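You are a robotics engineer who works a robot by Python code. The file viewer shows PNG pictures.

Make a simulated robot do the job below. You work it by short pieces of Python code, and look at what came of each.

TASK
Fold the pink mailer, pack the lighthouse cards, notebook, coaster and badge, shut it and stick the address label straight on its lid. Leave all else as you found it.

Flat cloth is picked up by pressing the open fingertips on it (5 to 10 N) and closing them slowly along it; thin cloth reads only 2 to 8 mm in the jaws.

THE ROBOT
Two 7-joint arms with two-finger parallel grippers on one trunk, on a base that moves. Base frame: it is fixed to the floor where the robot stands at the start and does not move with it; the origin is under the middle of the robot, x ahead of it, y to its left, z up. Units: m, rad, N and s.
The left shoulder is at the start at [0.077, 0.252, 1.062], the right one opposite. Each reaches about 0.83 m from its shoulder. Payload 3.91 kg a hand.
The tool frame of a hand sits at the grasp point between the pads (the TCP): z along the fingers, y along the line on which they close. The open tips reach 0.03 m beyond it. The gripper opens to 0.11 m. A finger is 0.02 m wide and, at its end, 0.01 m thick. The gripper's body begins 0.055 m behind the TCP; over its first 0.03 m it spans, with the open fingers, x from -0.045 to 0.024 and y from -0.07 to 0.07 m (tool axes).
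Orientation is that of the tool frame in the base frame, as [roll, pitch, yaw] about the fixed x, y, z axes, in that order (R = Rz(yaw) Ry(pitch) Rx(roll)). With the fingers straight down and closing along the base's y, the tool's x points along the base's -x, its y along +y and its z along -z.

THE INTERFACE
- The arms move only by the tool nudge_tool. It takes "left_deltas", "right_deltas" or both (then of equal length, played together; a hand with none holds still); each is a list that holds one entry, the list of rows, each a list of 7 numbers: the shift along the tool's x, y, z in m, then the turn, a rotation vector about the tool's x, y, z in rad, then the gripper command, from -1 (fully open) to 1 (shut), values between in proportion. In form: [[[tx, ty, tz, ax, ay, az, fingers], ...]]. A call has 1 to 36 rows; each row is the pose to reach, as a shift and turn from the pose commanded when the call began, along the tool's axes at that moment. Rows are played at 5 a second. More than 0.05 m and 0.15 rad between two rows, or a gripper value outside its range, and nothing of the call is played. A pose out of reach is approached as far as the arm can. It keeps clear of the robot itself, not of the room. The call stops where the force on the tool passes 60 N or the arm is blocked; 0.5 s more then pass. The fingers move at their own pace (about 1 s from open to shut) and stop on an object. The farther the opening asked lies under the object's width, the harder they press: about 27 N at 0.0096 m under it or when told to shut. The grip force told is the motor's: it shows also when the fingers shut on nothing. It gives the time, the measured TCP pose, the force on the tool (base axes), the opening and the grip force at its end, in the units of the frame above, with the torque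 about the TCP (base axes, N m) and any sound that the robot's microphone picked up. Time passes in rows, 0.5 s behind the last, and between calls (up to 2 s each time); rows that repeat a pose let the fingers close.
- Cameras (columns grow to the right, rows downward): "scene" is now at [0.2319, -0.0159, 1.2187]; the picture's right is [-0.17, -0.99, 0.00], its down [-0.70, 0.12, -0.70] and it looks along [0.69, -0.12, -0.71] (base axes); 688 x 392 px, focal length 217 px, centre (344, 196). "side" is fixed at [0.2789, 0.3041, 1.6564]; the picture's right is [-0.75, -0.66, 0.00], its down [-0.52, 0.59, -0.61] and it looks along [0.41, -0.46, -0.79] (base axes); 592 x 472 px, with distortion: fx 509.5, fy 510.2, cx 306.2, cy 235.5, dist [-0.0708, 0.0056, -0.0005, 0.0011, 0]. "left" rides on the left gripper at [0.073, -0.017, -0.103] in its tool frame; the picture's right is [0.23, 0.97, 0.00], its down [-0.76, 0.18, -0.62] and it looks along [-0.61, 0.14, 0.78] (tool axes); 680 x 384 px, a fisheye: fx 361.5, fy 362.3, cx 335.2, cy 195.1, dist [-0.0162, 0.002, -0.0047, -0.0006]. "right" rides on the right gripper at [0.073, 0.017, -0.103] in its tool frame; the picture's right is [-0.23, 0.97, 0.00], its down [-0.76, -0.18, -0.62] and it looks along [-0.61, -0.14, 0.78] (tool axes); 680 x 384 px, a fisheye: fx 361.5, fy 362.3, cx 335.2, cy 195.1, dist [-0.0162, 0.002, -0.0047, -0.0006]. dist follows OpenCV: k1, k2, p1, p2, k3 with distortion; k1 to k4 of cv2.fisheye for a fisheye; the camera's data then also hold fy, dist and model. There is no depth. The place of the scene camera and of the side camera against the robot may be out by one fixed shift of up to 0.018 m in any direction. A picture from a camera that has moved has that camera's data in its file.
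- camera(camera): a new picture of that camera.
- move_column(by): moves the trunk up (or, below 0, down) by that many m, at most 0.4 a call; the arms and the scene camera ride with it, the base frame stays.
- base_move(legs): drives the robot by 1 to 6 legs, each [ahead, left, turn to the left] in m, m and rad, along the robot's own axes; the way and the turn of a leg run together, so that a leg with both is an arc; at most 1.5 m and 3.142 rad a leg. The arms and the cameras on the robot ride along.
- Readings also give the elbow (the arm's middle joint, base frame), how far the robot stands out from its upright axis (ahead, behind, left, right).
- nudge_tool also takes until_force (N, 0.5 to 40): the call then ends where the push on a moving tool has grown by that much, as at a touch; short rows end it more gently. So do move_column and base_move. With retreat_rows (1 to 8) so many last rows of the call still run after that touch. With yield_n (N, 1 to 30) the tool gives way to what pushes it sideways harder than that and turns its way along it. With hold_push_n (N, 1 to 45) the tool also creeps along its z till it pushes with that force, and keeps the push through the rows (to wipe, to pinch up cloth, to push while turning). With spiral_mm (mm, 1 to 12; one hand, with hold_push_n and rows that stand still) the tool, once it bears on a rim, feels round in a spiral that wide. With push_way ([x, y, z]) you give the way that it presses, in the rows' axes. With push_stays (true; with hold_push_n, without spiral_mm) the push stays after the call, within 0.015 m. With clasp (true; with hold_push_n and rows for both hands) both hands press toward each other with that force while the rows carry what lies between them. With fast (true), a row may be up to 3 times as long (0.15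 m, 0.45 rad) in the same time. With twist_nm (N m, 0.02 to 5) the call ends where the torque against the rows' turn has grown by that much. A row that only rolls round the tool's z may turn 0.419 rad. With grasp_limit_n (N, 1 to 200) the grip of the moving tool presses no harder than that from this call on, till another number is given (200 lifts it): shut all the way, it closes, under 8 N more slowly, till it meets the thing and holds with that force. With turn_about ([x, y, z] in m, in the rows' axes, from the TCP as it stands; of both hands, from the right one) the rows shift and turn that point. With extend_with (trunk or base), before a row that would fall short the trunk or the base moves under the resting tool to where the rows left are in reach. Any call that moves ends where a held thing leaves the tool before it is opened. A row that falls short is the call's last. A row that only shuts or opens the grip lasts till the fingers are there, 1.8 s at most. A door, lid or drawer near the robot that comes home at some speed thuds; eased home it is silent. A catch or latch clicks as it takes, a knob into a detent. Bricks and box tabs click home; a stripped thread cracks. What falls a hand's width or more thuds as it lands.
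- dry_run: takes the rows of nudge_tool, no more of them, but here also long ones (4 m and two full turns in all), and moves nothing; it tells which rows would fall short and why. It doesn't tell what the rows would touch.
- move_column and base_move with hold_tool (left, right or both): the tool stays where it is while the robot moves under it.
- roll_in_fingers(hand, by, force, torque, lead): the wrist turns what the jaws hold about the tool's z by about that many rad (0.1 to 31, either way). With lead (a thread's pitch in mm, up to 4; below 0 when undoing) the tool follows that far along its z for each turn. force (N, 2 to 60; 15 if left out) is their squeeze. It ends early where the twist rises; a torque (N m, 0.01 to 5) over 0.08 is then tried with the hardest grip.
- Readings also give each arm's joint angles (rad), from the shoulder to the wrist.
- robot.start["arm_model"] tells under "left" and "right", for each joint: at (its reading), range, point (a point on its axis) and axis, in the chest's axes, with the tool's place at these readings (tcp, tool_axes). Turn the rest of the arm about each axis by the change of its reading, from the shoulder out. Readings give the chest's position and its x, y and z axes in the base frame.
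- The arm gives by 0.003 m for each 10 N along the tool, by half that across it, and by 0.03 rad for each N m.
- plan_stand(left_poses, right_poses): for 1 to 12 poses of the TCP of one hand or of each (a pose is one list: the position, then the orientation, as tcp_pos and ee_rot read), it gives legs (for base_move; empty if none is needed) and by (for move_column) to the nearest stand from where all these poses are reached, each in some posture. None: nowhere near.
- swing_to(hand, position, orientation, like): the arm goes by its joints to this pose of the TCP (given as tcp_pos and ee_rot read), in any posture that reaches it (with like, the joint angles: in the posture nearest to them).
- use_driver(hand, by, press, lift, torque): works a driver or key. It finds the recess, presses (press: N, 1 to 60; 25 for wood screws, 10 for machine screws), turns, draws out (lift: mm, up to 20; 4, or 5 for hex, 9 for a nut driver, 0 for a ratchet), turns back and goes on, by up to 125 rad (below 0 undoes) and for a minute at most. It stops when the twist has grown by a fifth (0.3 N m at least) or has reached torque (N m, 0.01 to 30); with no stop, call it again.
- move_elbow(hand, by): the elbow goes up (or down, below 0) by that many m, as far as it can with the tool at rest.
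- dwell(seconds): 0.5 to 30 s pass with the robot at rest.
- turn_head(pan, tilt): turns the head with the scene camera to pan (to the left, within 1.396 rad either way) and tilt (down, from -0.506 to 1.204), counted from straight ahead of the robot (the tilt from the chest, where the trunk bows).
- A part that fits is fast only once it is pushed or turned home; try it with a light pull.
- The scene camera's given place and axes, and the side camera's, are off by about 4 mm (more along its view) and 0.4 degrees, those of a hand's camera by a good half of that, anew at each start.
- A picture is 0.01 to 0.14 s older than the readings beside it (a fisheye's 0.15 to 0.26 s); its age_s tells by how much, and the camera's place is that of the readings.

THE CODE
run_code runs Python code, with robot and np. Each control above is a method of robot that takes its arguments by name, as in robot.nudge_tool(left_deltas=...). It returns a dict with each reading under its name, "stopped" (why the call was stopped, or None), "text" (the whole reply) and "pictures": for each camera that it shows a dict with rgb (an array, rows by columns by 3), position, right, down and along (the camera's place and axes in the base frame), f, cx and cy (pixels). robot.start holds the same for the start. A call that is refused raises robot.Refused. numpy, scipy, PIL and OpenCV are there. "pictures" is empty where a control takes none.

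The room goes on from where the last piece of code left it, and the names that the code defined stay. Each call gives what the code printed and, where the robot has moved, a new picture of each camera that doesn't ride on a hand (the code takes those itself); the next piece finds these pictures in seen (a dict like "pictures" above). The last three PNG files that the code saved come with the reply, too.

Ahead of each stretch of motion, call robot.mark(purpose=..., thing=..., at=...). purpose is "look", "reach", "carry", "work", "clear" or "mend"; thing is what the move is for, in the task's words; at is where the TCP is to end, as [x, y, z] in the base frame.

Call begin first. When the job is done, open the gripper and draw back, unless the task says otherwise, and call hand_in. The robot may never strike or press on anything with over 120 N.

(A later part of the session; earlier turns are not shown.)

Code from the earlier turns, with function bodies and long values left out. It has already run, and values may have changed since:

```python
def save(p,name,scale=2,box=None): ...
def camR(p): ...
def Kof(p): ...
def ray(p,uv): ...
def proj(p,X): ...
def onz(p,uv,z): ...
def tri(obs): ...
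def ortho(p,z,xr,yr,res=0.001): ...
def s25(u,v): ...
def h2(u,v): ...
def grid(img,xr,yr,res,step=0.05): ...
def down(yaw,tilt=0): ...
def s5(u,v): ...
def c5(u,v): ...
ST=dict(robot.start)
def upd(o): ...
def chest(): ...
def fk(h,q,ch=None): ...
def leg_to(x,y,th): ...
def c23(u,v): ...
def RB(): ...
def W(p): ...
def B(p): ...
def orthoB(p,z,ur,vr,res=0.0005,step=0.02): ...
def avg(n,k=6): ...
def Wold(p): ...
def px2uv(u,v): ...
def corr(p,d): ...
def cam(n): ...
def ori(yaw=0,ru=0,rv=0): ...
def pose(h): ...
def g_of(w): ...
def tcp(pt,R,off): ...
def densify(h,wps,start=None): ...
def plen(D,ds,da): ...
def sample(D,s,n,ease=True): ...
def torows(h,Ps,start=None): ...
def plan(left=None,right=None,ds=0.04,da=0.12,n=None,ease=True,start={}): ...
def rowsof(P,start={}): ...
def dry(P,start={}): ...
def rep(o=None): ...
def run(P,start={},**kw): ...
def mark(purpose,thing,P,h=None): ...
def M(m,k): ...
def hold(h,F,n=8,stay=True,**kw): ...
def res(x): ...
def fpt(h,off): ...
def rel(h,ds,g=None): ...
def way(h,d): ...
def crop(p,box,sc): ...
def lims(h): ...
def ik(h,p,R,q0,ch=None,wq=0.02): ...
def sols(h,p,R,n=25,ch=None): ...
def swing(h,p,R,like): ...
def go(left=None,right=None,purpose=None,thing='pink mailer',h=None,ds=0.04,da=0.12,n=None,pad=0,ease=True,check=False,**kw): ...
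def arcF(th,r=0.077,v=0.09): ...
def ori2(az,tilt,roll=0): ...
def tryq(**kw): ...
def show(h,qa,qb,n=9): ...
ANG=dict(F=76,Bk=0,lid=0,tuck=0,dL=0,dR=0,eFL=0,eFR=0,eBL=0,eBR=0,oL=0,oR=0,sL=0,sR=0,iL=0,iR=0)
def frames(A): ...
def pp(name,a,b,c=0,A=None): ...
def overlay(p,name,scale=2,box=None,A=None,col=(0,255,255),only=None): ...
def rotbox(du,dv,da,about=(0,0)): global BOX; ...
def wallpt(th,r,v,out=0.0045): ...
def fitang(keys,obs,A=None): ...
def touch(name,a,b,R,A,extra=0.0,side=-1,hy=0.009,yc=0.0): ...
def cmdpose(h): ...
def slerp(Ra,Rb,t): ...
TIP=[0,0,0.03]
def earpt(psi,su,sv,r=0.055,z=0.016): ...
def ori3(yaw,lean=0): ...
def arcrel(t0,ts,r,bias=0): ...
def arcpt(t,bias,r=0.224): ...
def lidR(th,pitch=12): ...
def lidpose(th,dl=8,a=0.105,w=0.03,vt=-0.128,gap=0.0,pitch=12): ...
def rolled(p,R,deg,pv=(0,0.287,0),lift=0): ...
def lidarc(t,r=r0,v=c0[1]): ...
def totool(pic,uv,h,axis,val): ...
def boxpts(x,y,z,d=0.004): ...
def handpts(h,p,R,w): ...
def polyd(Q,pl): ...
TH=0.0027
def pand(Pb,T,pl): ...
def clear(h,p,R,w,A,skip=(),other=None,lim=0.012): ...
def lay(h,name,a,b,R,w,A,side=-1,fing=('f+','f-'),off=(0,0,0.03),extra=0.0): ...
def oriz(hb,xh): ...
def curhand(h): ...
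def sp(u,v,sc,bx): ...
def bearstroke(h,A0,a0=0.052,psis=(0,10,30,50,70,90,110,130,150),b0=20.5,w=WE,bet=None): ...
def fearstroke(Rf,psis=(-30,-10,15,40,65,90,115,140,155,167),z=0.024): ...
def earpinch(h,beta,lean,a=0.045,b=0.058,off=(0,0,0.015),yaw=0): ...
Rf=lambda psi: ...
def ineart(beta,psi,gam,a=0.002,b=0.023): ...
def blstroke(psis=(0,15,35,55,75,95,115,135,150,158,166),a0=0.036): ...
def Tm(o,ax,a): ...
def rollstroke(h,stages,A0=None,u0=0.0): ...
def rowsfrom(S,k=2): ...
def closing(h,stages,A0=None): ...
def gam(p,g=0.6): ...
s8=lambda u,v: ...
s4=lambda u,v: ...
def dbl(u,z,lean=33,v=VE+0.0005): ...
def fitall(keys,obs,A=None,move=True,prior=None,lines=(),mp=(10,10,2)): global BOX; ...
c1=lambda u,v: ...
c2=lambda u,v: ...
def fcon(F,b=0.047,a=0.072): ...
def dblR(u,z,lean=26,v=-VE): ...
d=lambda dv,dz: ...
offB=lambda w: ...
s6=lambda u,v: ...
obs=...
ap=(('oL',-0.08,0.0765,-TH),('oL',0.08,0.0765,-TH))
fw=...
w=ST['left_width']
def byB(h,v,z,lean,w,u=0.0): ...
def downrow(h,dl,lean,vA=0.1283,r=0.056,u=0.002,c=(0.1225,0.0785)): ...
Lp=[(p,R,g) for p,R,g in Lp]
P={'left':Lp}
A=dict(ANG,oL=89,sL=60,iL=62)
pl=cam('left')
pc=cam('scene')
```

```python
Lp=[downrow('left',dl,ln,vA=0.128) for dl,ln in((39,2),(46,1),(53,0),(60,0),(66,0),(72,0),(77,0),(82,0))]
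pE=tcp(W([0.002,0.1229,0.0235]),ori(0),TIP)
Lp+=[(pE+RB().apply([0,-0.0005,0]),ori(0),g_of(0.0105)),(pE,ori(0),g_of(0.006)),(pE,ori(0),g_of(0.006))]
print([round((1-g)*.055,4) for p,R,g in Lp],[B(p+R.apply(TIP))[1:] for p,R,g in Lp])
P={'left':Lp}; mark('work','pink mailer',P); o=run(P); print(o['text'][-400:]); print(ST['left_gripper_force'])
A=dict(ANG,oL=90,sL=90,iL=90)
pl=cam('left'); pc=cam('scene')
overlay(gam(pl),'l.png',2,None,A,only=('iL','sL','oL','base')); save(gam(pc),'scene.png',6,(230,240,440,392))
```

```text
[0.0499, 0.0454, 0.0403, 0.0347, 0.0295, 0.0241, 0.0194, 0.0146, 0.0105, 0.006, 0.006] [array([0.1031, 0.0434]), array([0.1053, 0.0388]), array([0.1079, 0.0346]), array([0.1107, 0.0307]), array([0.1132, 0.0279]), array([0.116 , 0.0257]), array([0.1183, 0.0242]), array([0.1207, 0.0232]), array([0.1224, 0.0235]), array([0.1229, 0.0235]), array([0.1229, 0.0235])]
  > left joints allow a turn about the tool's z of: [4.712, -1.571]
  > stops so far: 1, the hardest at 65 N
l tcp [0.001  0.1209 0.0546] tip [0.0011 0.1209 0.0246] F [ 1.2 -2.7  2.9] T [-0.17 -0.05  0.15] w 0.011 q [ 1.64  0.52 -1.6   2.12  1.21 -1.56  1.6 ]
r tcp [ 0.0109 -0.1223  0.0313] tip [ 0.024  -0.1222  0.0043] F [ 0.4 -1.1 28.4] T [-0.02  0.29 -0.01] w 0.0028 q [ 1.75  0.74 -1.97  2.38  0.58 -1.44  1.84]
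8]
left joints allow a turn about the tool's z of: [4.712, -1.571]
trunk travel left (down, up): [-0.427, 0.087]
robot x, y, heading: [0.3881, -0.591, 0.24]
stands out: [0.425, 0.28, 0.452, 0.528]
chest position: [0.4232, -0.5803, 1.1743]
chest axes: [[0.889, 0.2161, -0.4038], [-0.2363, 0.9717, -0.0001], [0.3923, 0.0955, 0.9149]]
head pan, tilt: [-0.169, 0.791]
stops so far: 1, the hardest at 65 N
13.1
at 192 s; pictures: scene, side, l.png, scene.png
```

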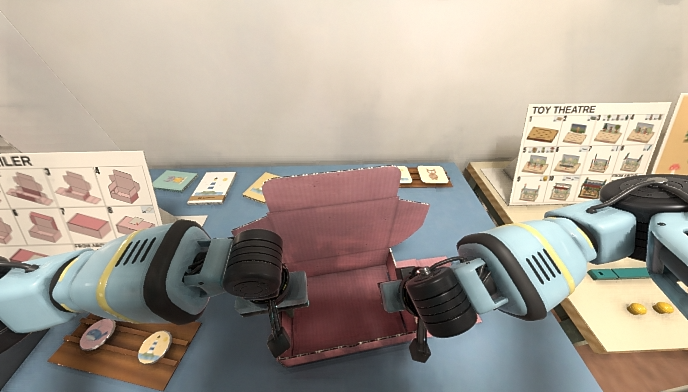

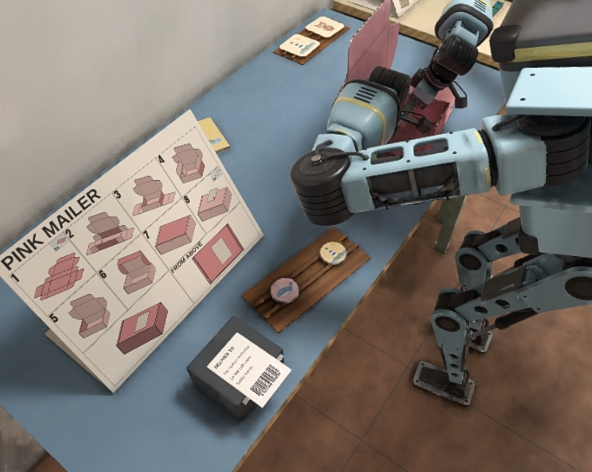

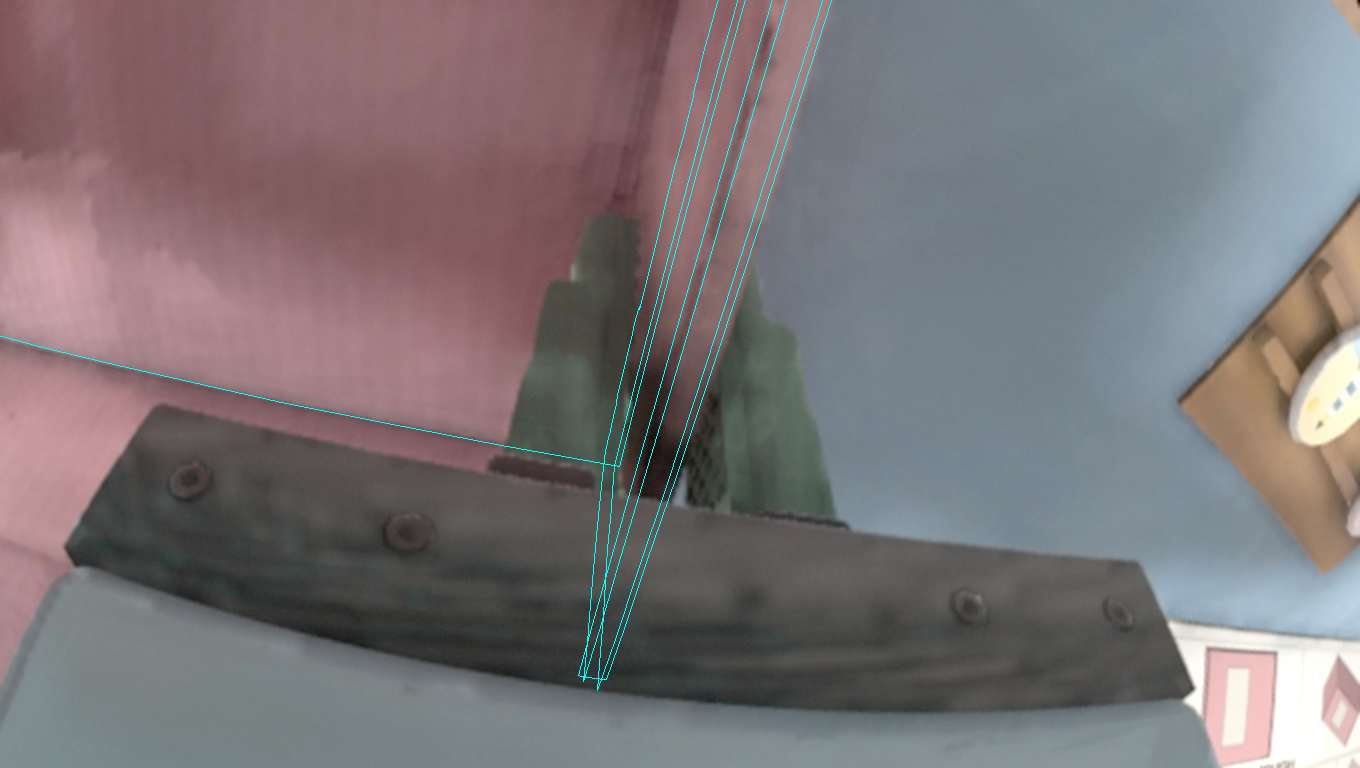

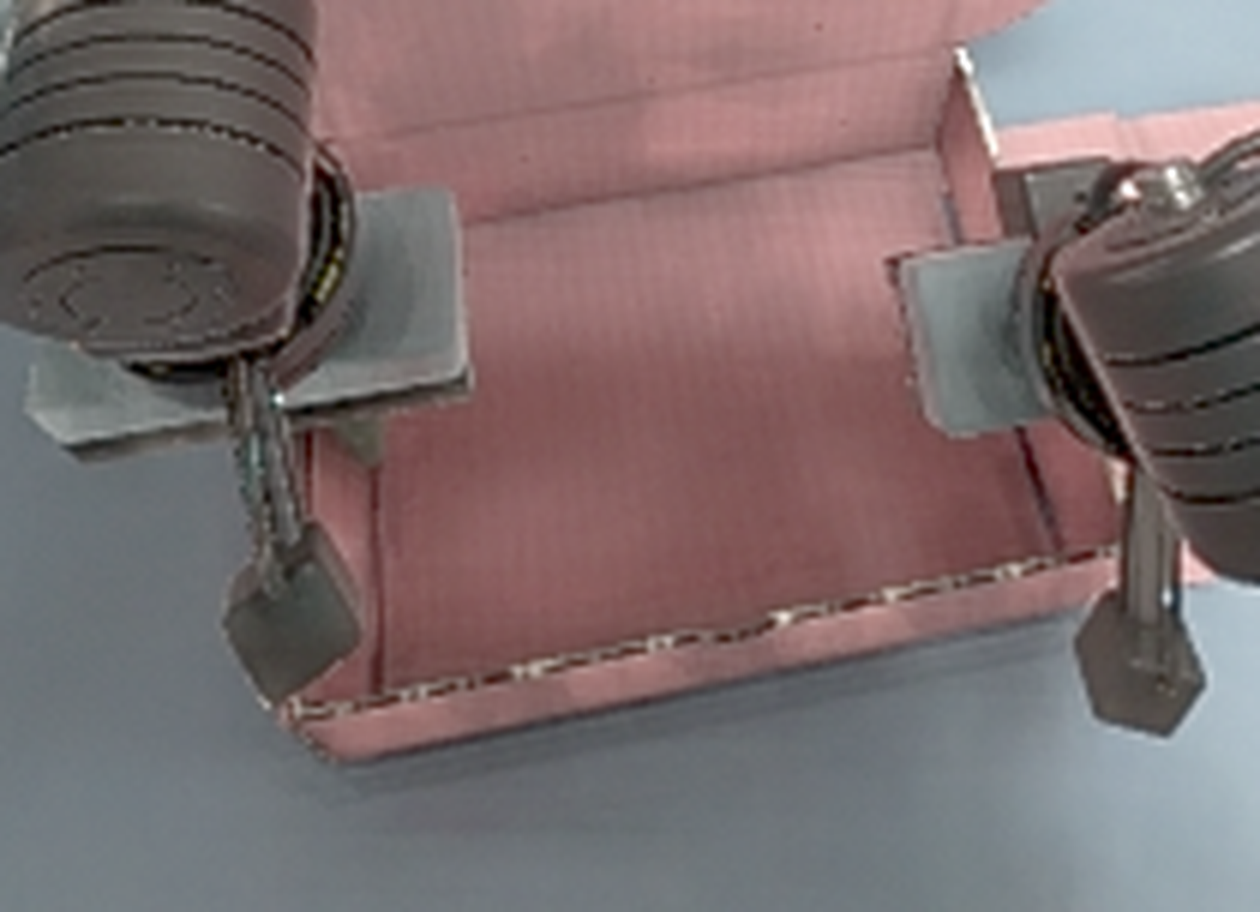

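```python
pL,RL=pose('left')
P={'left':[(pL+RB().apply([0,dv,dz]),RL,1.) for dv,dz in((0,0),(0.0005,0),(0.001,-0.002),(0.001,-0.004),(0.001,-0.006),(0.001,-0.006))]}
mark('work','pink mailer',P); o=run(P); print([k for k in o if k not in ST or 'sound' in k]); print(ST['left_gripper_force'])
pl=cam('left'); pc=cam('scene')
save(gam(pl),'l.png',3,(200,0,480,280)); save(gam(pc),'scene.png',6,(230,240,440,392))
```

```text
> left joints allow a turn about the tool's z of: [4.712, -1.571]
  > stops so far: 1, the hardest at 65 N
l tcp [0.002  0.1229 0.054 ] tip [0.002 0.123 0.024] F [-2.3 -1.8 15. ] T [ 0.14 -0.18  0.09] w 0.0087 q [ 1.64  0.52 -1.6   2.12  1.21 -1.56  1.6 ]
r tcp [ 0.0109 -0.1223  0.0313] tip [ 0.024  -0.1222  0.0043] F [ 1.3 -0.5 28.1] T [-0.09  0.25  0.06] w 0.0028 q [ 1.75  0.74 -1.97  2.38  0.58 -1.44  1.84]
[]
27.2
at 194 s; pictures: scene, side, l.png, scene.png
```

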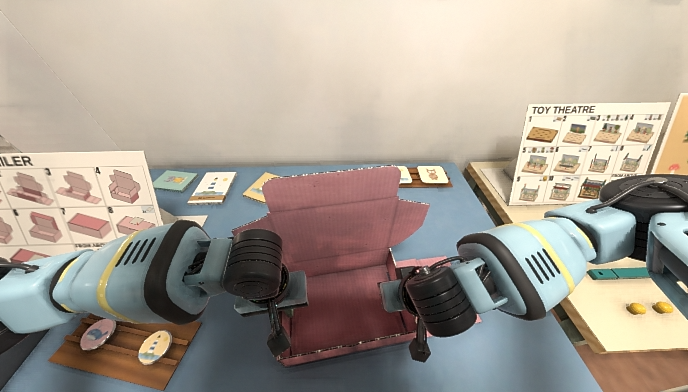

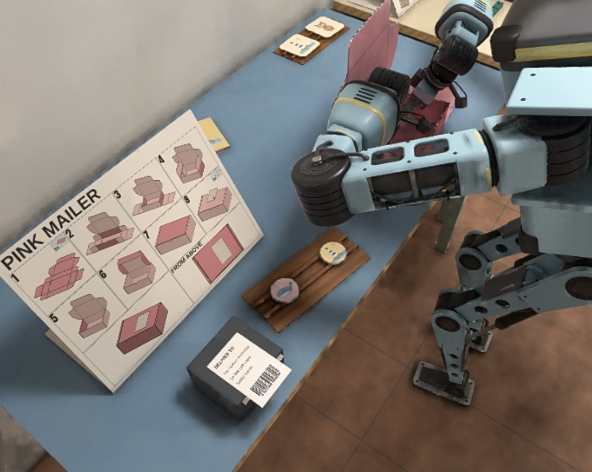

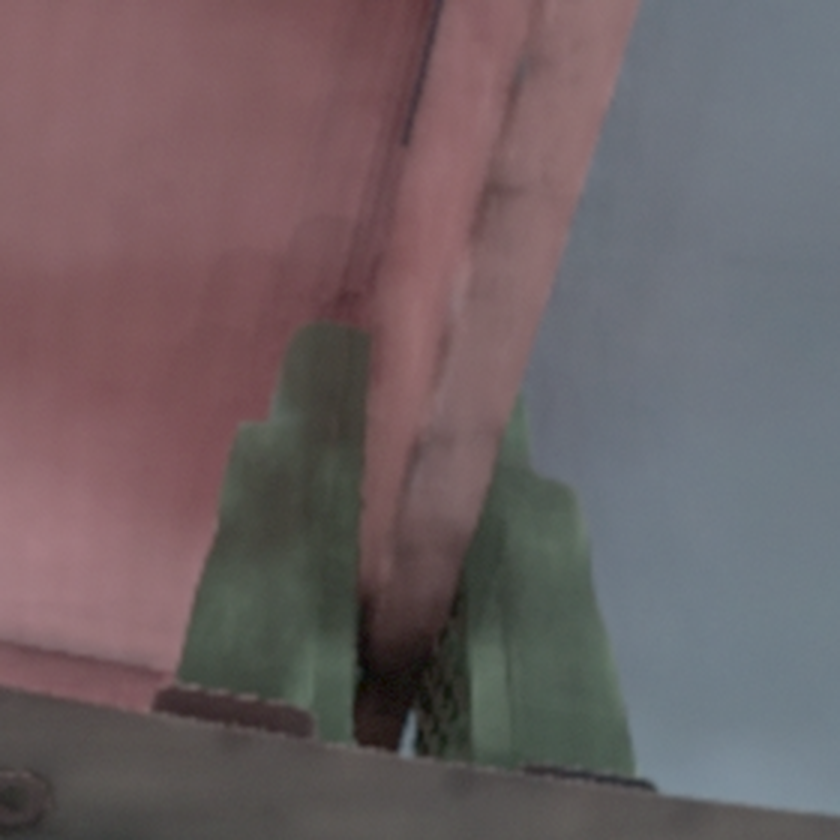

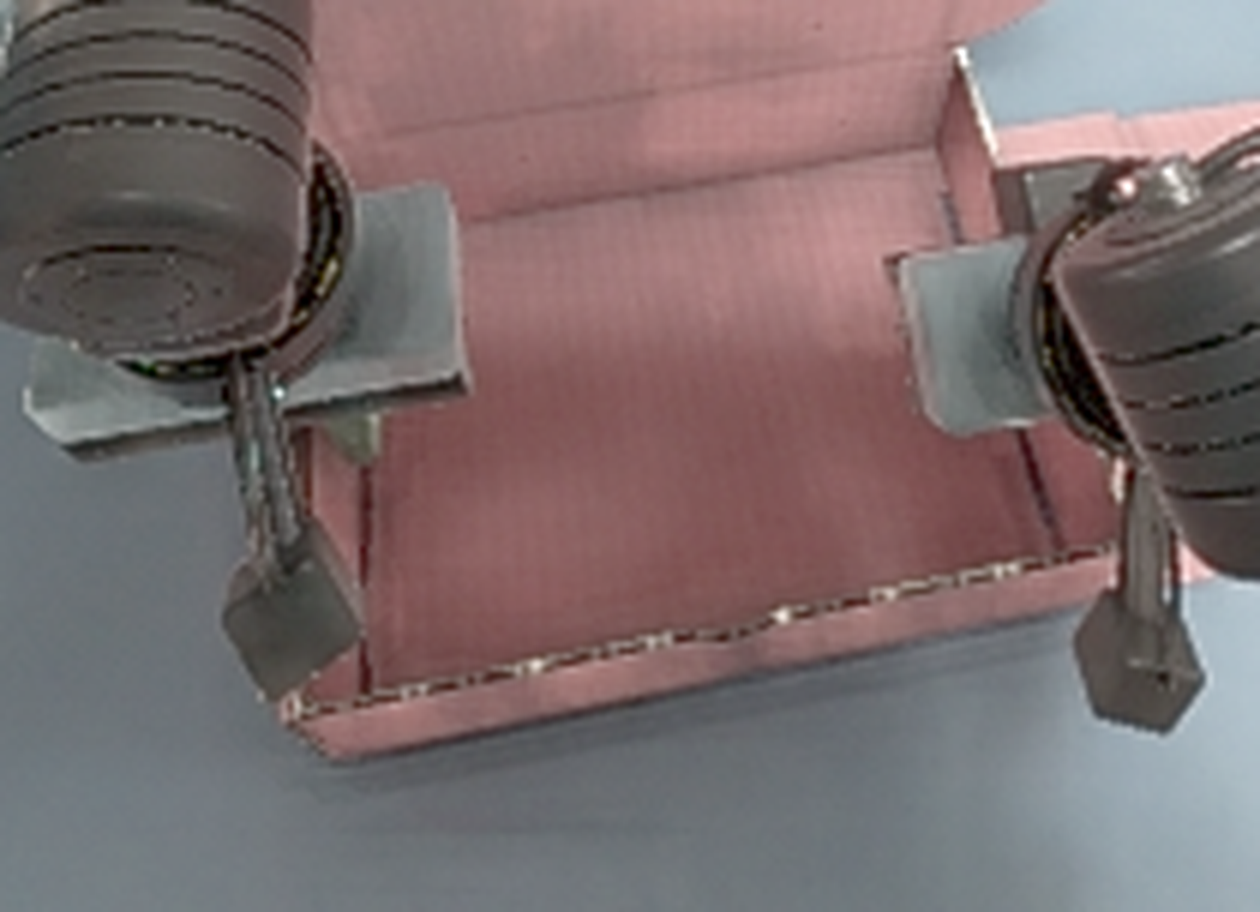

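```python
print(o['text'])
A=dict(ANG,oL=90,sL=90,iL=90)
save(gam(pl,0.5),'l.png',6,(290,0,440,200)); overlay(gam(pl,0.5),'l2.png',6,(290,0,440,200),A,only=('iL','sL','oL'))
ps=cam('side'); save(gam(pc,0.6),'scene.png',14,(262,300,312,375))
```

```text
time_s: 193.6
left_tcp_pos: [0.715, -0.4213, 0.8573]
left_ee_rot: [3.139, 0.001, -2.908]
left_contact_force: [-1.8, -2.3, 15.0]
left_wrist_torque: [0.18, -0.14, 0.09]
left_width: 0.0087
left_gripper_force: 27.2
left_joint angles: [1.639, 0.524, -1.6, 2.117, 1.208, -1.557, 1.599]
left_elbow: [0.6263, -0.1269, 1.0608]
right_tcp_pos: [0.7797, -0.658, 0.8346]
right_ee_rot: [3.139, 0.453, -2.91]
right_contact_force: [1.4, -0.2, 28.1]
right_still pressing with: 27
right_wrist_torque: [-0.14, 0.22, 0.06]
right_width: 0.0028
right_gripper_force: 27.5
right_joint angles: [1.749, 0.735, -1.972, 2.382, 0.583, -1.435, 1.84]
right_elbow: [0.7992, -0.958, 1.0918]
left joints allow a turn about the tool's z of: [4.712, -1.571]
trunk travel left (down, up): [-0.427, 0.087]
robot x, y, heading: [0.388, -0.591, 0.24]
stands out: [0.424, 0.28, 0.453, 0.528]
chest position: [0.422, -0.5805, 1.1722]
chest axes: [[0.8893, 0.2163, -0.4029], [-0.2364, 0.9717, -0.0001], [0.3915, 0.0953, 0.9152]]
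head pan, tilt: [-0.169, 0.791]
stops so far: 1, the hardest at 65 N
at 194 s; pictures: l.png, l2.png, scene.png
```

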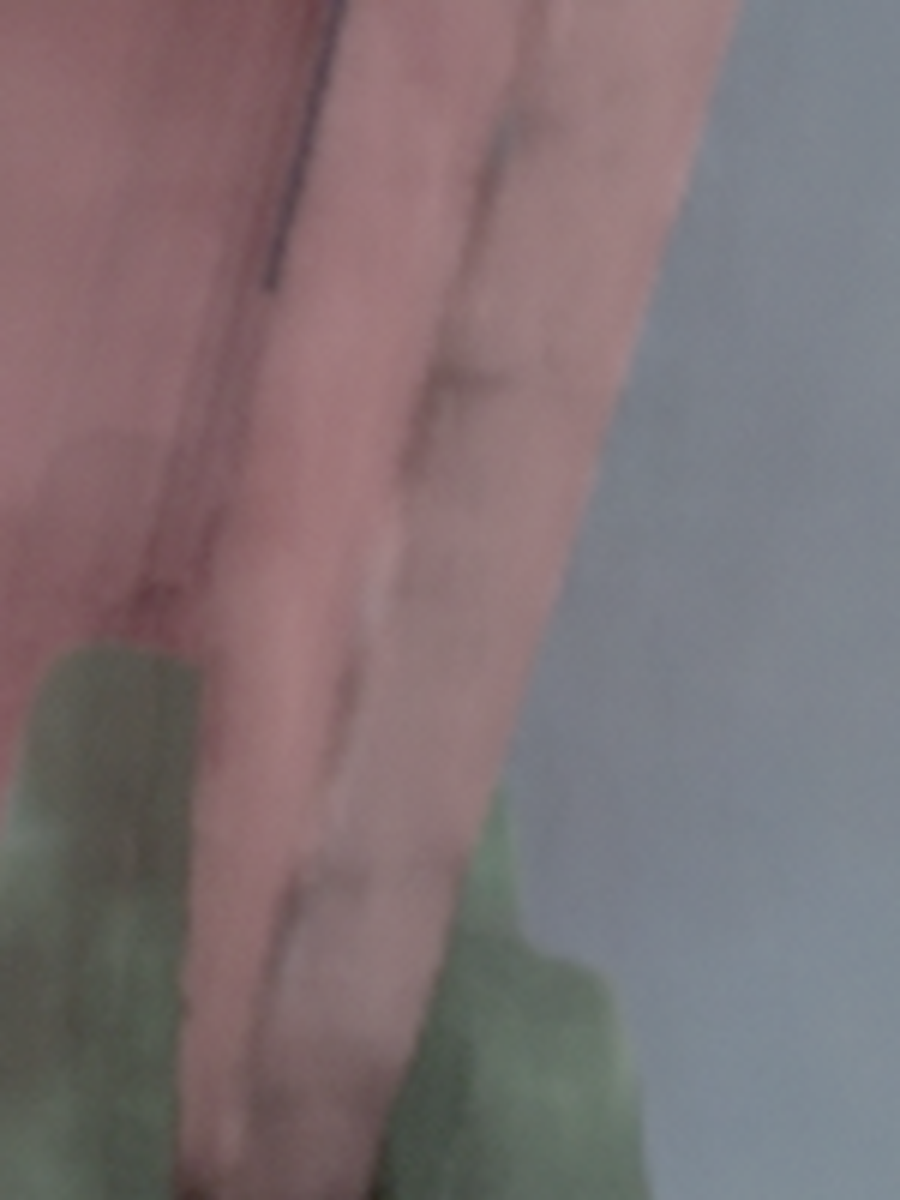

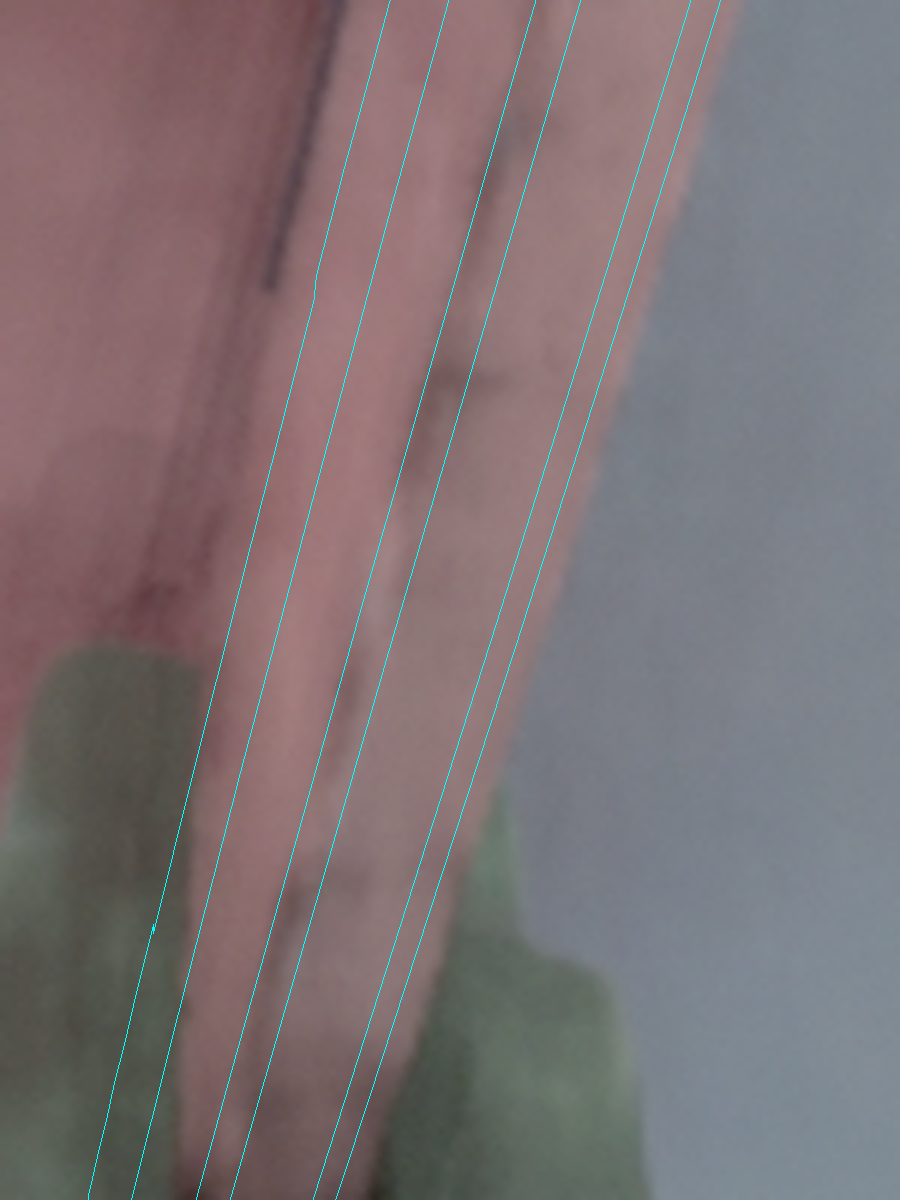

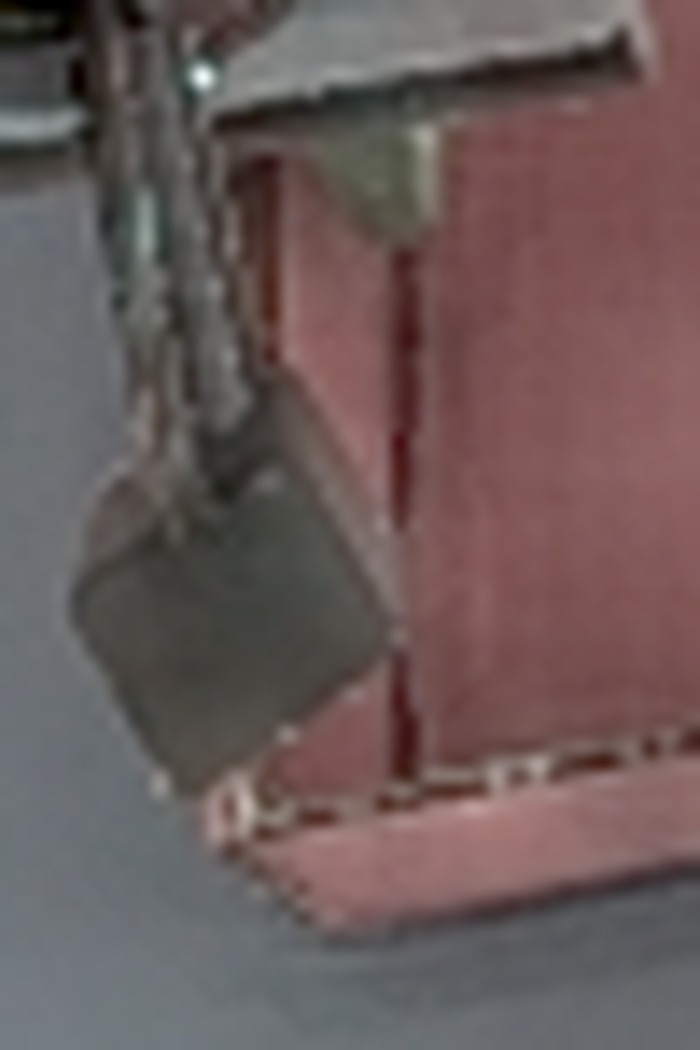

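```python
def wallpose(h,u,z,lean,v=0.1229):
    s=1 if h=='left' else -1; R=ori(0,0,-lean); return tcp(W([u,s*v,z]),R,TIP),R
wp=[(*wallpose('left',0.012,0.019,15),1.),(*wallpose('left',0.022,0.0150,28),1.)]
for p,R,g in wp: print(B(p+R.apply([0.024,0,-0.0585])),clear('left',p,R,0.009,A,skip=(('f','iL'),('f','oL'),('f','sL'),('f','eFL'),('f','eBL')),other=curhand('right')))
print(tryq(left=wp))
o=go(left=wp,n=6,purpose='work',thing='pink mailer',grasp_limit_n=9); print(ST['left_gripper_force'])
pl=cam('left'); pc=cam('scene')
overlay(gam(pl),'l.png',2,None,A,only=('iL','sL','oL','F')); save(gam(pc),'scene.png',6,(230,240,440,392))
```

```text
[-0.0341  0.1229  0.0983] {}
[-0.0407  0.1229  0.0819] {'body/eFL': 7, 'body/oL': 5, 'body/sL': 3, 'body/iL': 5}
5 rows: every row is in reach
  > left joints allow a turn about the tool's z of: [5.585, -2.618]
  > stops so far: 1, the hardest at 65 N
l tcp [0.0035 0.1214 0.0438] tip [0.0173 0.1213 0.0172] F [-5.9 -0.1  9.1] T [-0.06  0.17 -0.23] w 0.0088 q [ 1.62  0.5  -1.8   2.32  0.6  -1.64  1.85]
r tcp [ 0.0113 -0.1223  0.0313] tip [ 0.0244 -0.1224  0.0043] F [ 3.3 -0.8 27. ] T [-0.17  0.25 -0.36] w 0.0026 q [ 1.74  0.73 -1.97  2.38  0.58 -1.44  1.85]
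9.1
at 195 s; pictures: scene, side, l.png, scene.png
```

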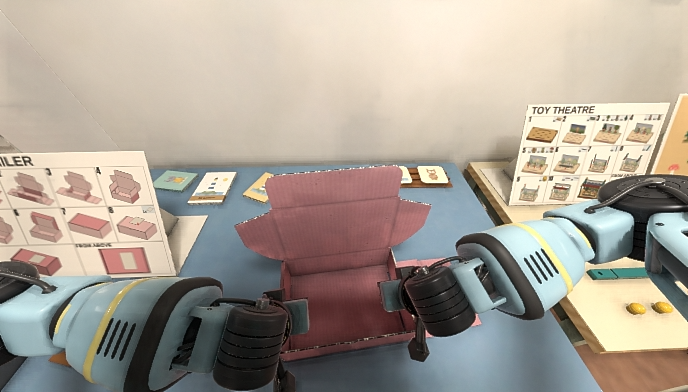

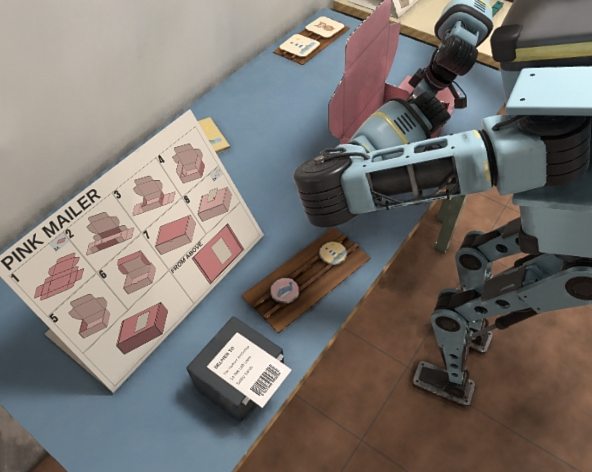

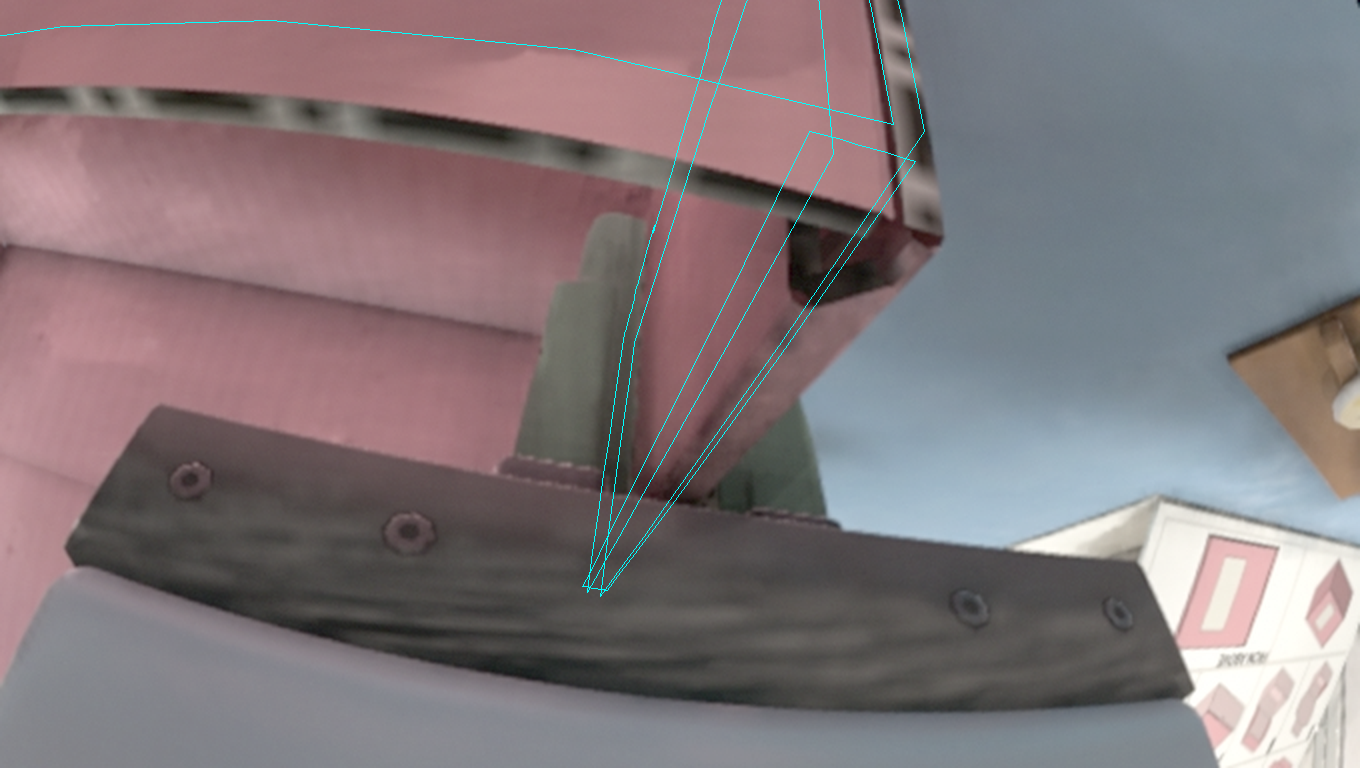

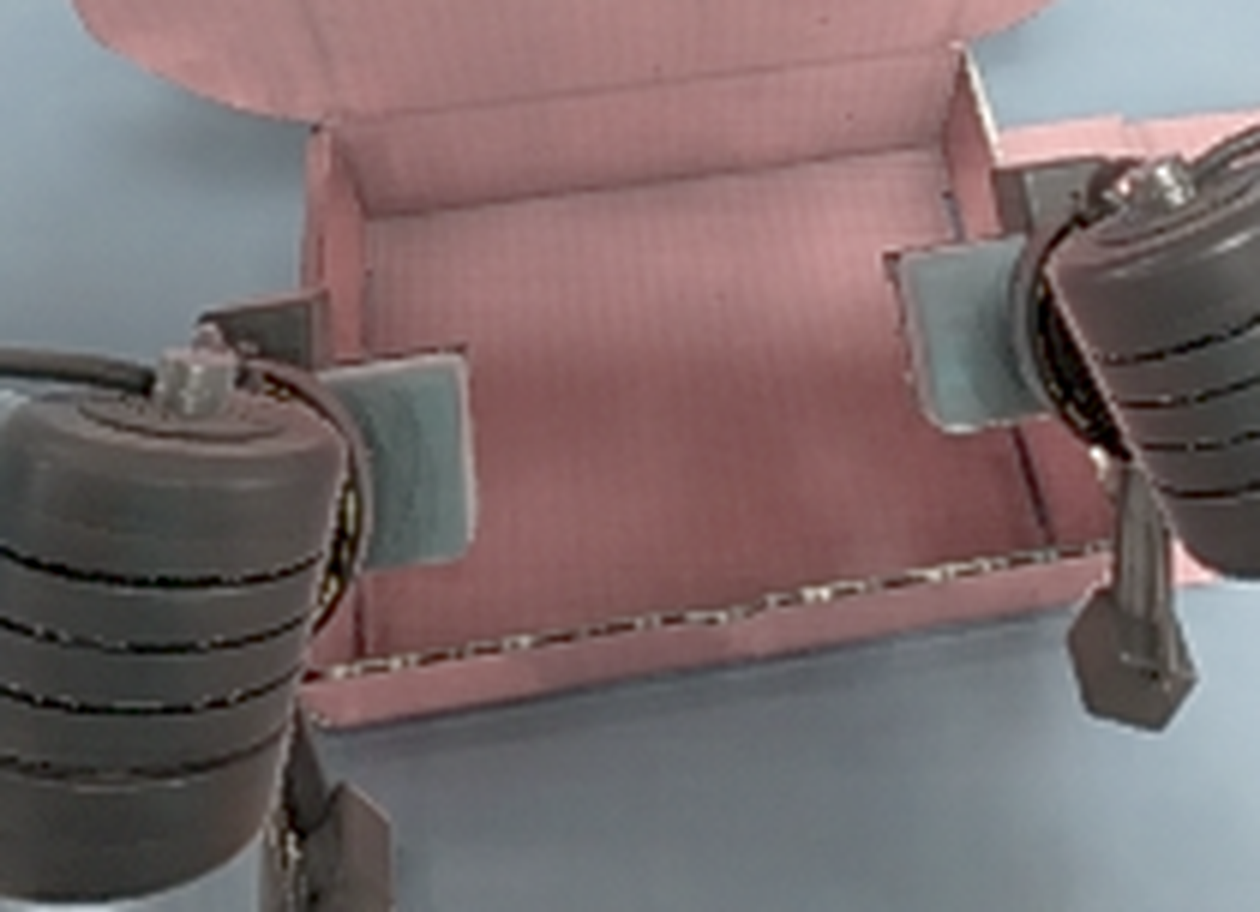

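```python
pL,RL=pose('left')
P={'left':[(pL+RB().apply([du,0,dz]),RL,1.) for du,dz in((-0.002,-0.004),(-0.003,-0.008),(-0.003,-0.012),(-0.003,-0.015),(-0.003,-0.015),(-0.003,-0.015),(-0.003,-0.015))]}
mark('work','pink mailer',P); o=run(P,hold_push_n=40,push_way=way('left',[0,0,-1])); print(ST['left_gripper_force'], fpt('left',[0.024,0,-0.0585]))
pl=cam('left'); pc=cam('scene')
save(gam(pl),'l.png',2); save(gam(pc),'scene.png',6,(230,240,440,392))
```

```text
> left joints allow a turn about the tool's z of: [5.585, -2.618]
  > heard: click, click
  > stops so far: 1, the hardest at 65 N
l tcp [0.0018 0.1215 0.0355] tip [0.0149 0.1213 0.0085] F [ 0.4  3.2 38.2] T [ 0.17  1.47 -0.13] w 0.0099 q [ 1.6   0.5  -1.8   2.3   0.61 -1.62  1.84]
r tcp [ 0.0112 -0.1223  0.0313] tip [ 0.0243 -0.1224  0.0043] F [ 3.7 -0.3 27. ] T [-0.14  0.33 -0.38] w 0.0026 q [ 1.74  0.73 -1.97  2.38  0.58 -1.44  1.85]
8.2 [-0.0454  0.122   0.0775]
at 197 s; pictures: scene, side, l.png, scene.png
```

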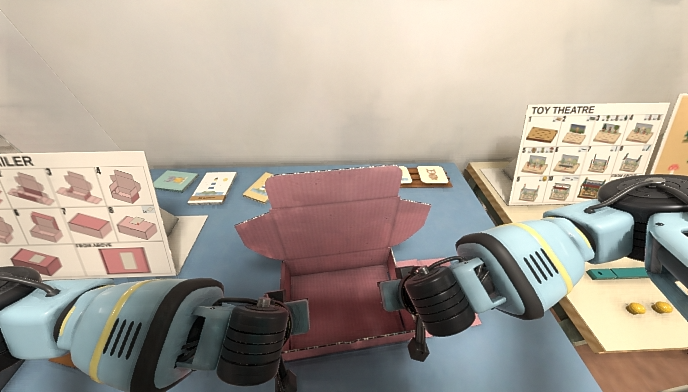

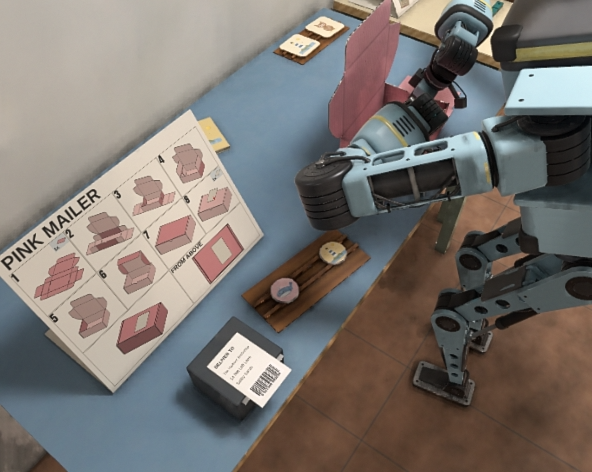

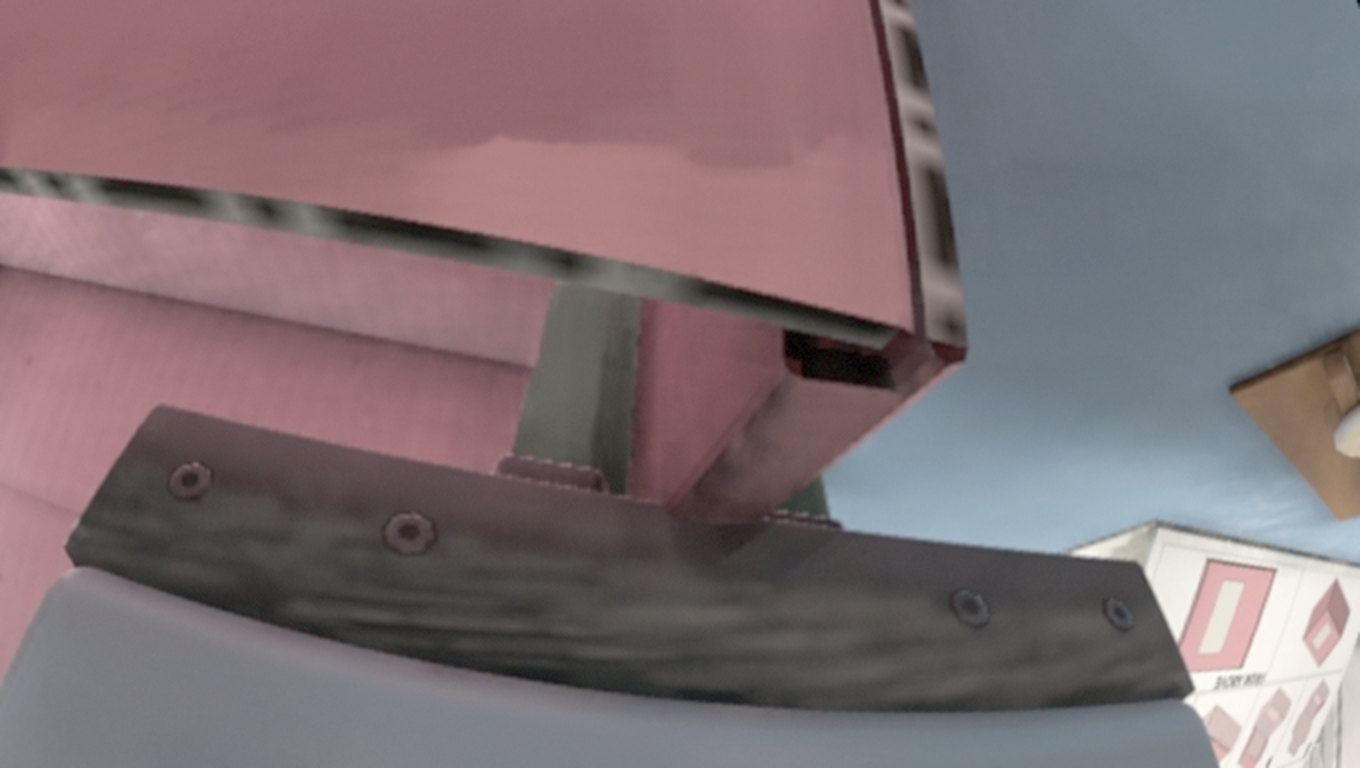

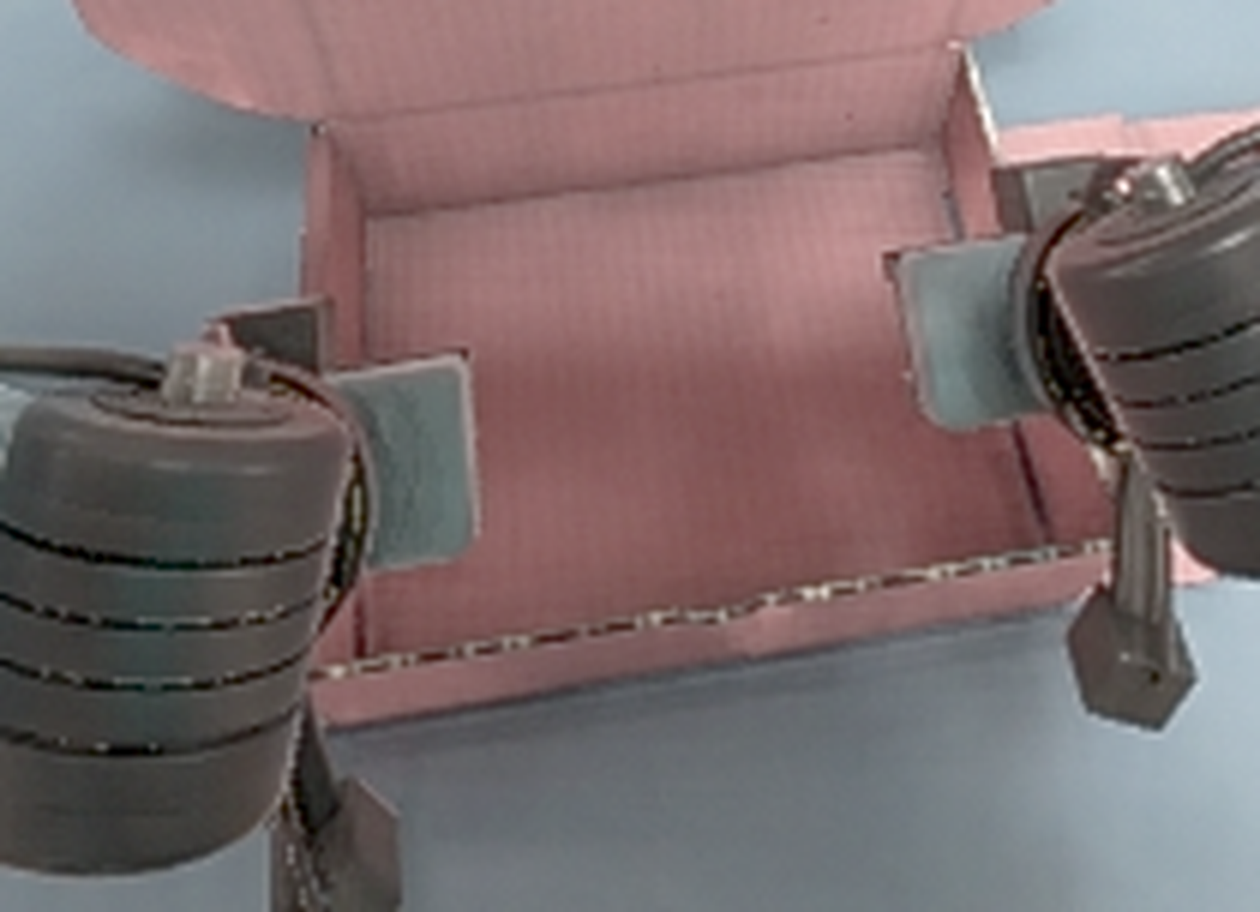

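```python
ANG.update(oL=90,sL=90,iL=90,eBL=90,eFL=90)
pr=cam('right'); ps=cam('side')
obs=[(pc,('base',0.0822,-0.1215,0),s6(942,147)),(pc,('base',0.0822,0.1183,0),s6(366,217)),(pc,('oR',0.0845,-0.0765,0),s6(1122,117)),(pc,('base',-0.0848,0.1275,-0.002),s6(325,730))]
fa,Bn=fitall([],obs,ANG,mp=(50,50,10))
BOX=Bn
overlay(gam(pr),'r.png',2,None,ANG); overlay(gam(pl),'l.png',2,None,ANG); overlay(gam(pc),'scene.png',4,(200,150,500,392),ANG)
```

```text
{'du': 4.0, 'dv': 0.9, 'da': -1.5} [-0.3 -0.2  0.6  0.4 -0.1  0.1 -0.2 -0.1  0.1  0.  -0.1]
at 197 s; pictures: r.png, l.png, scene.png
```

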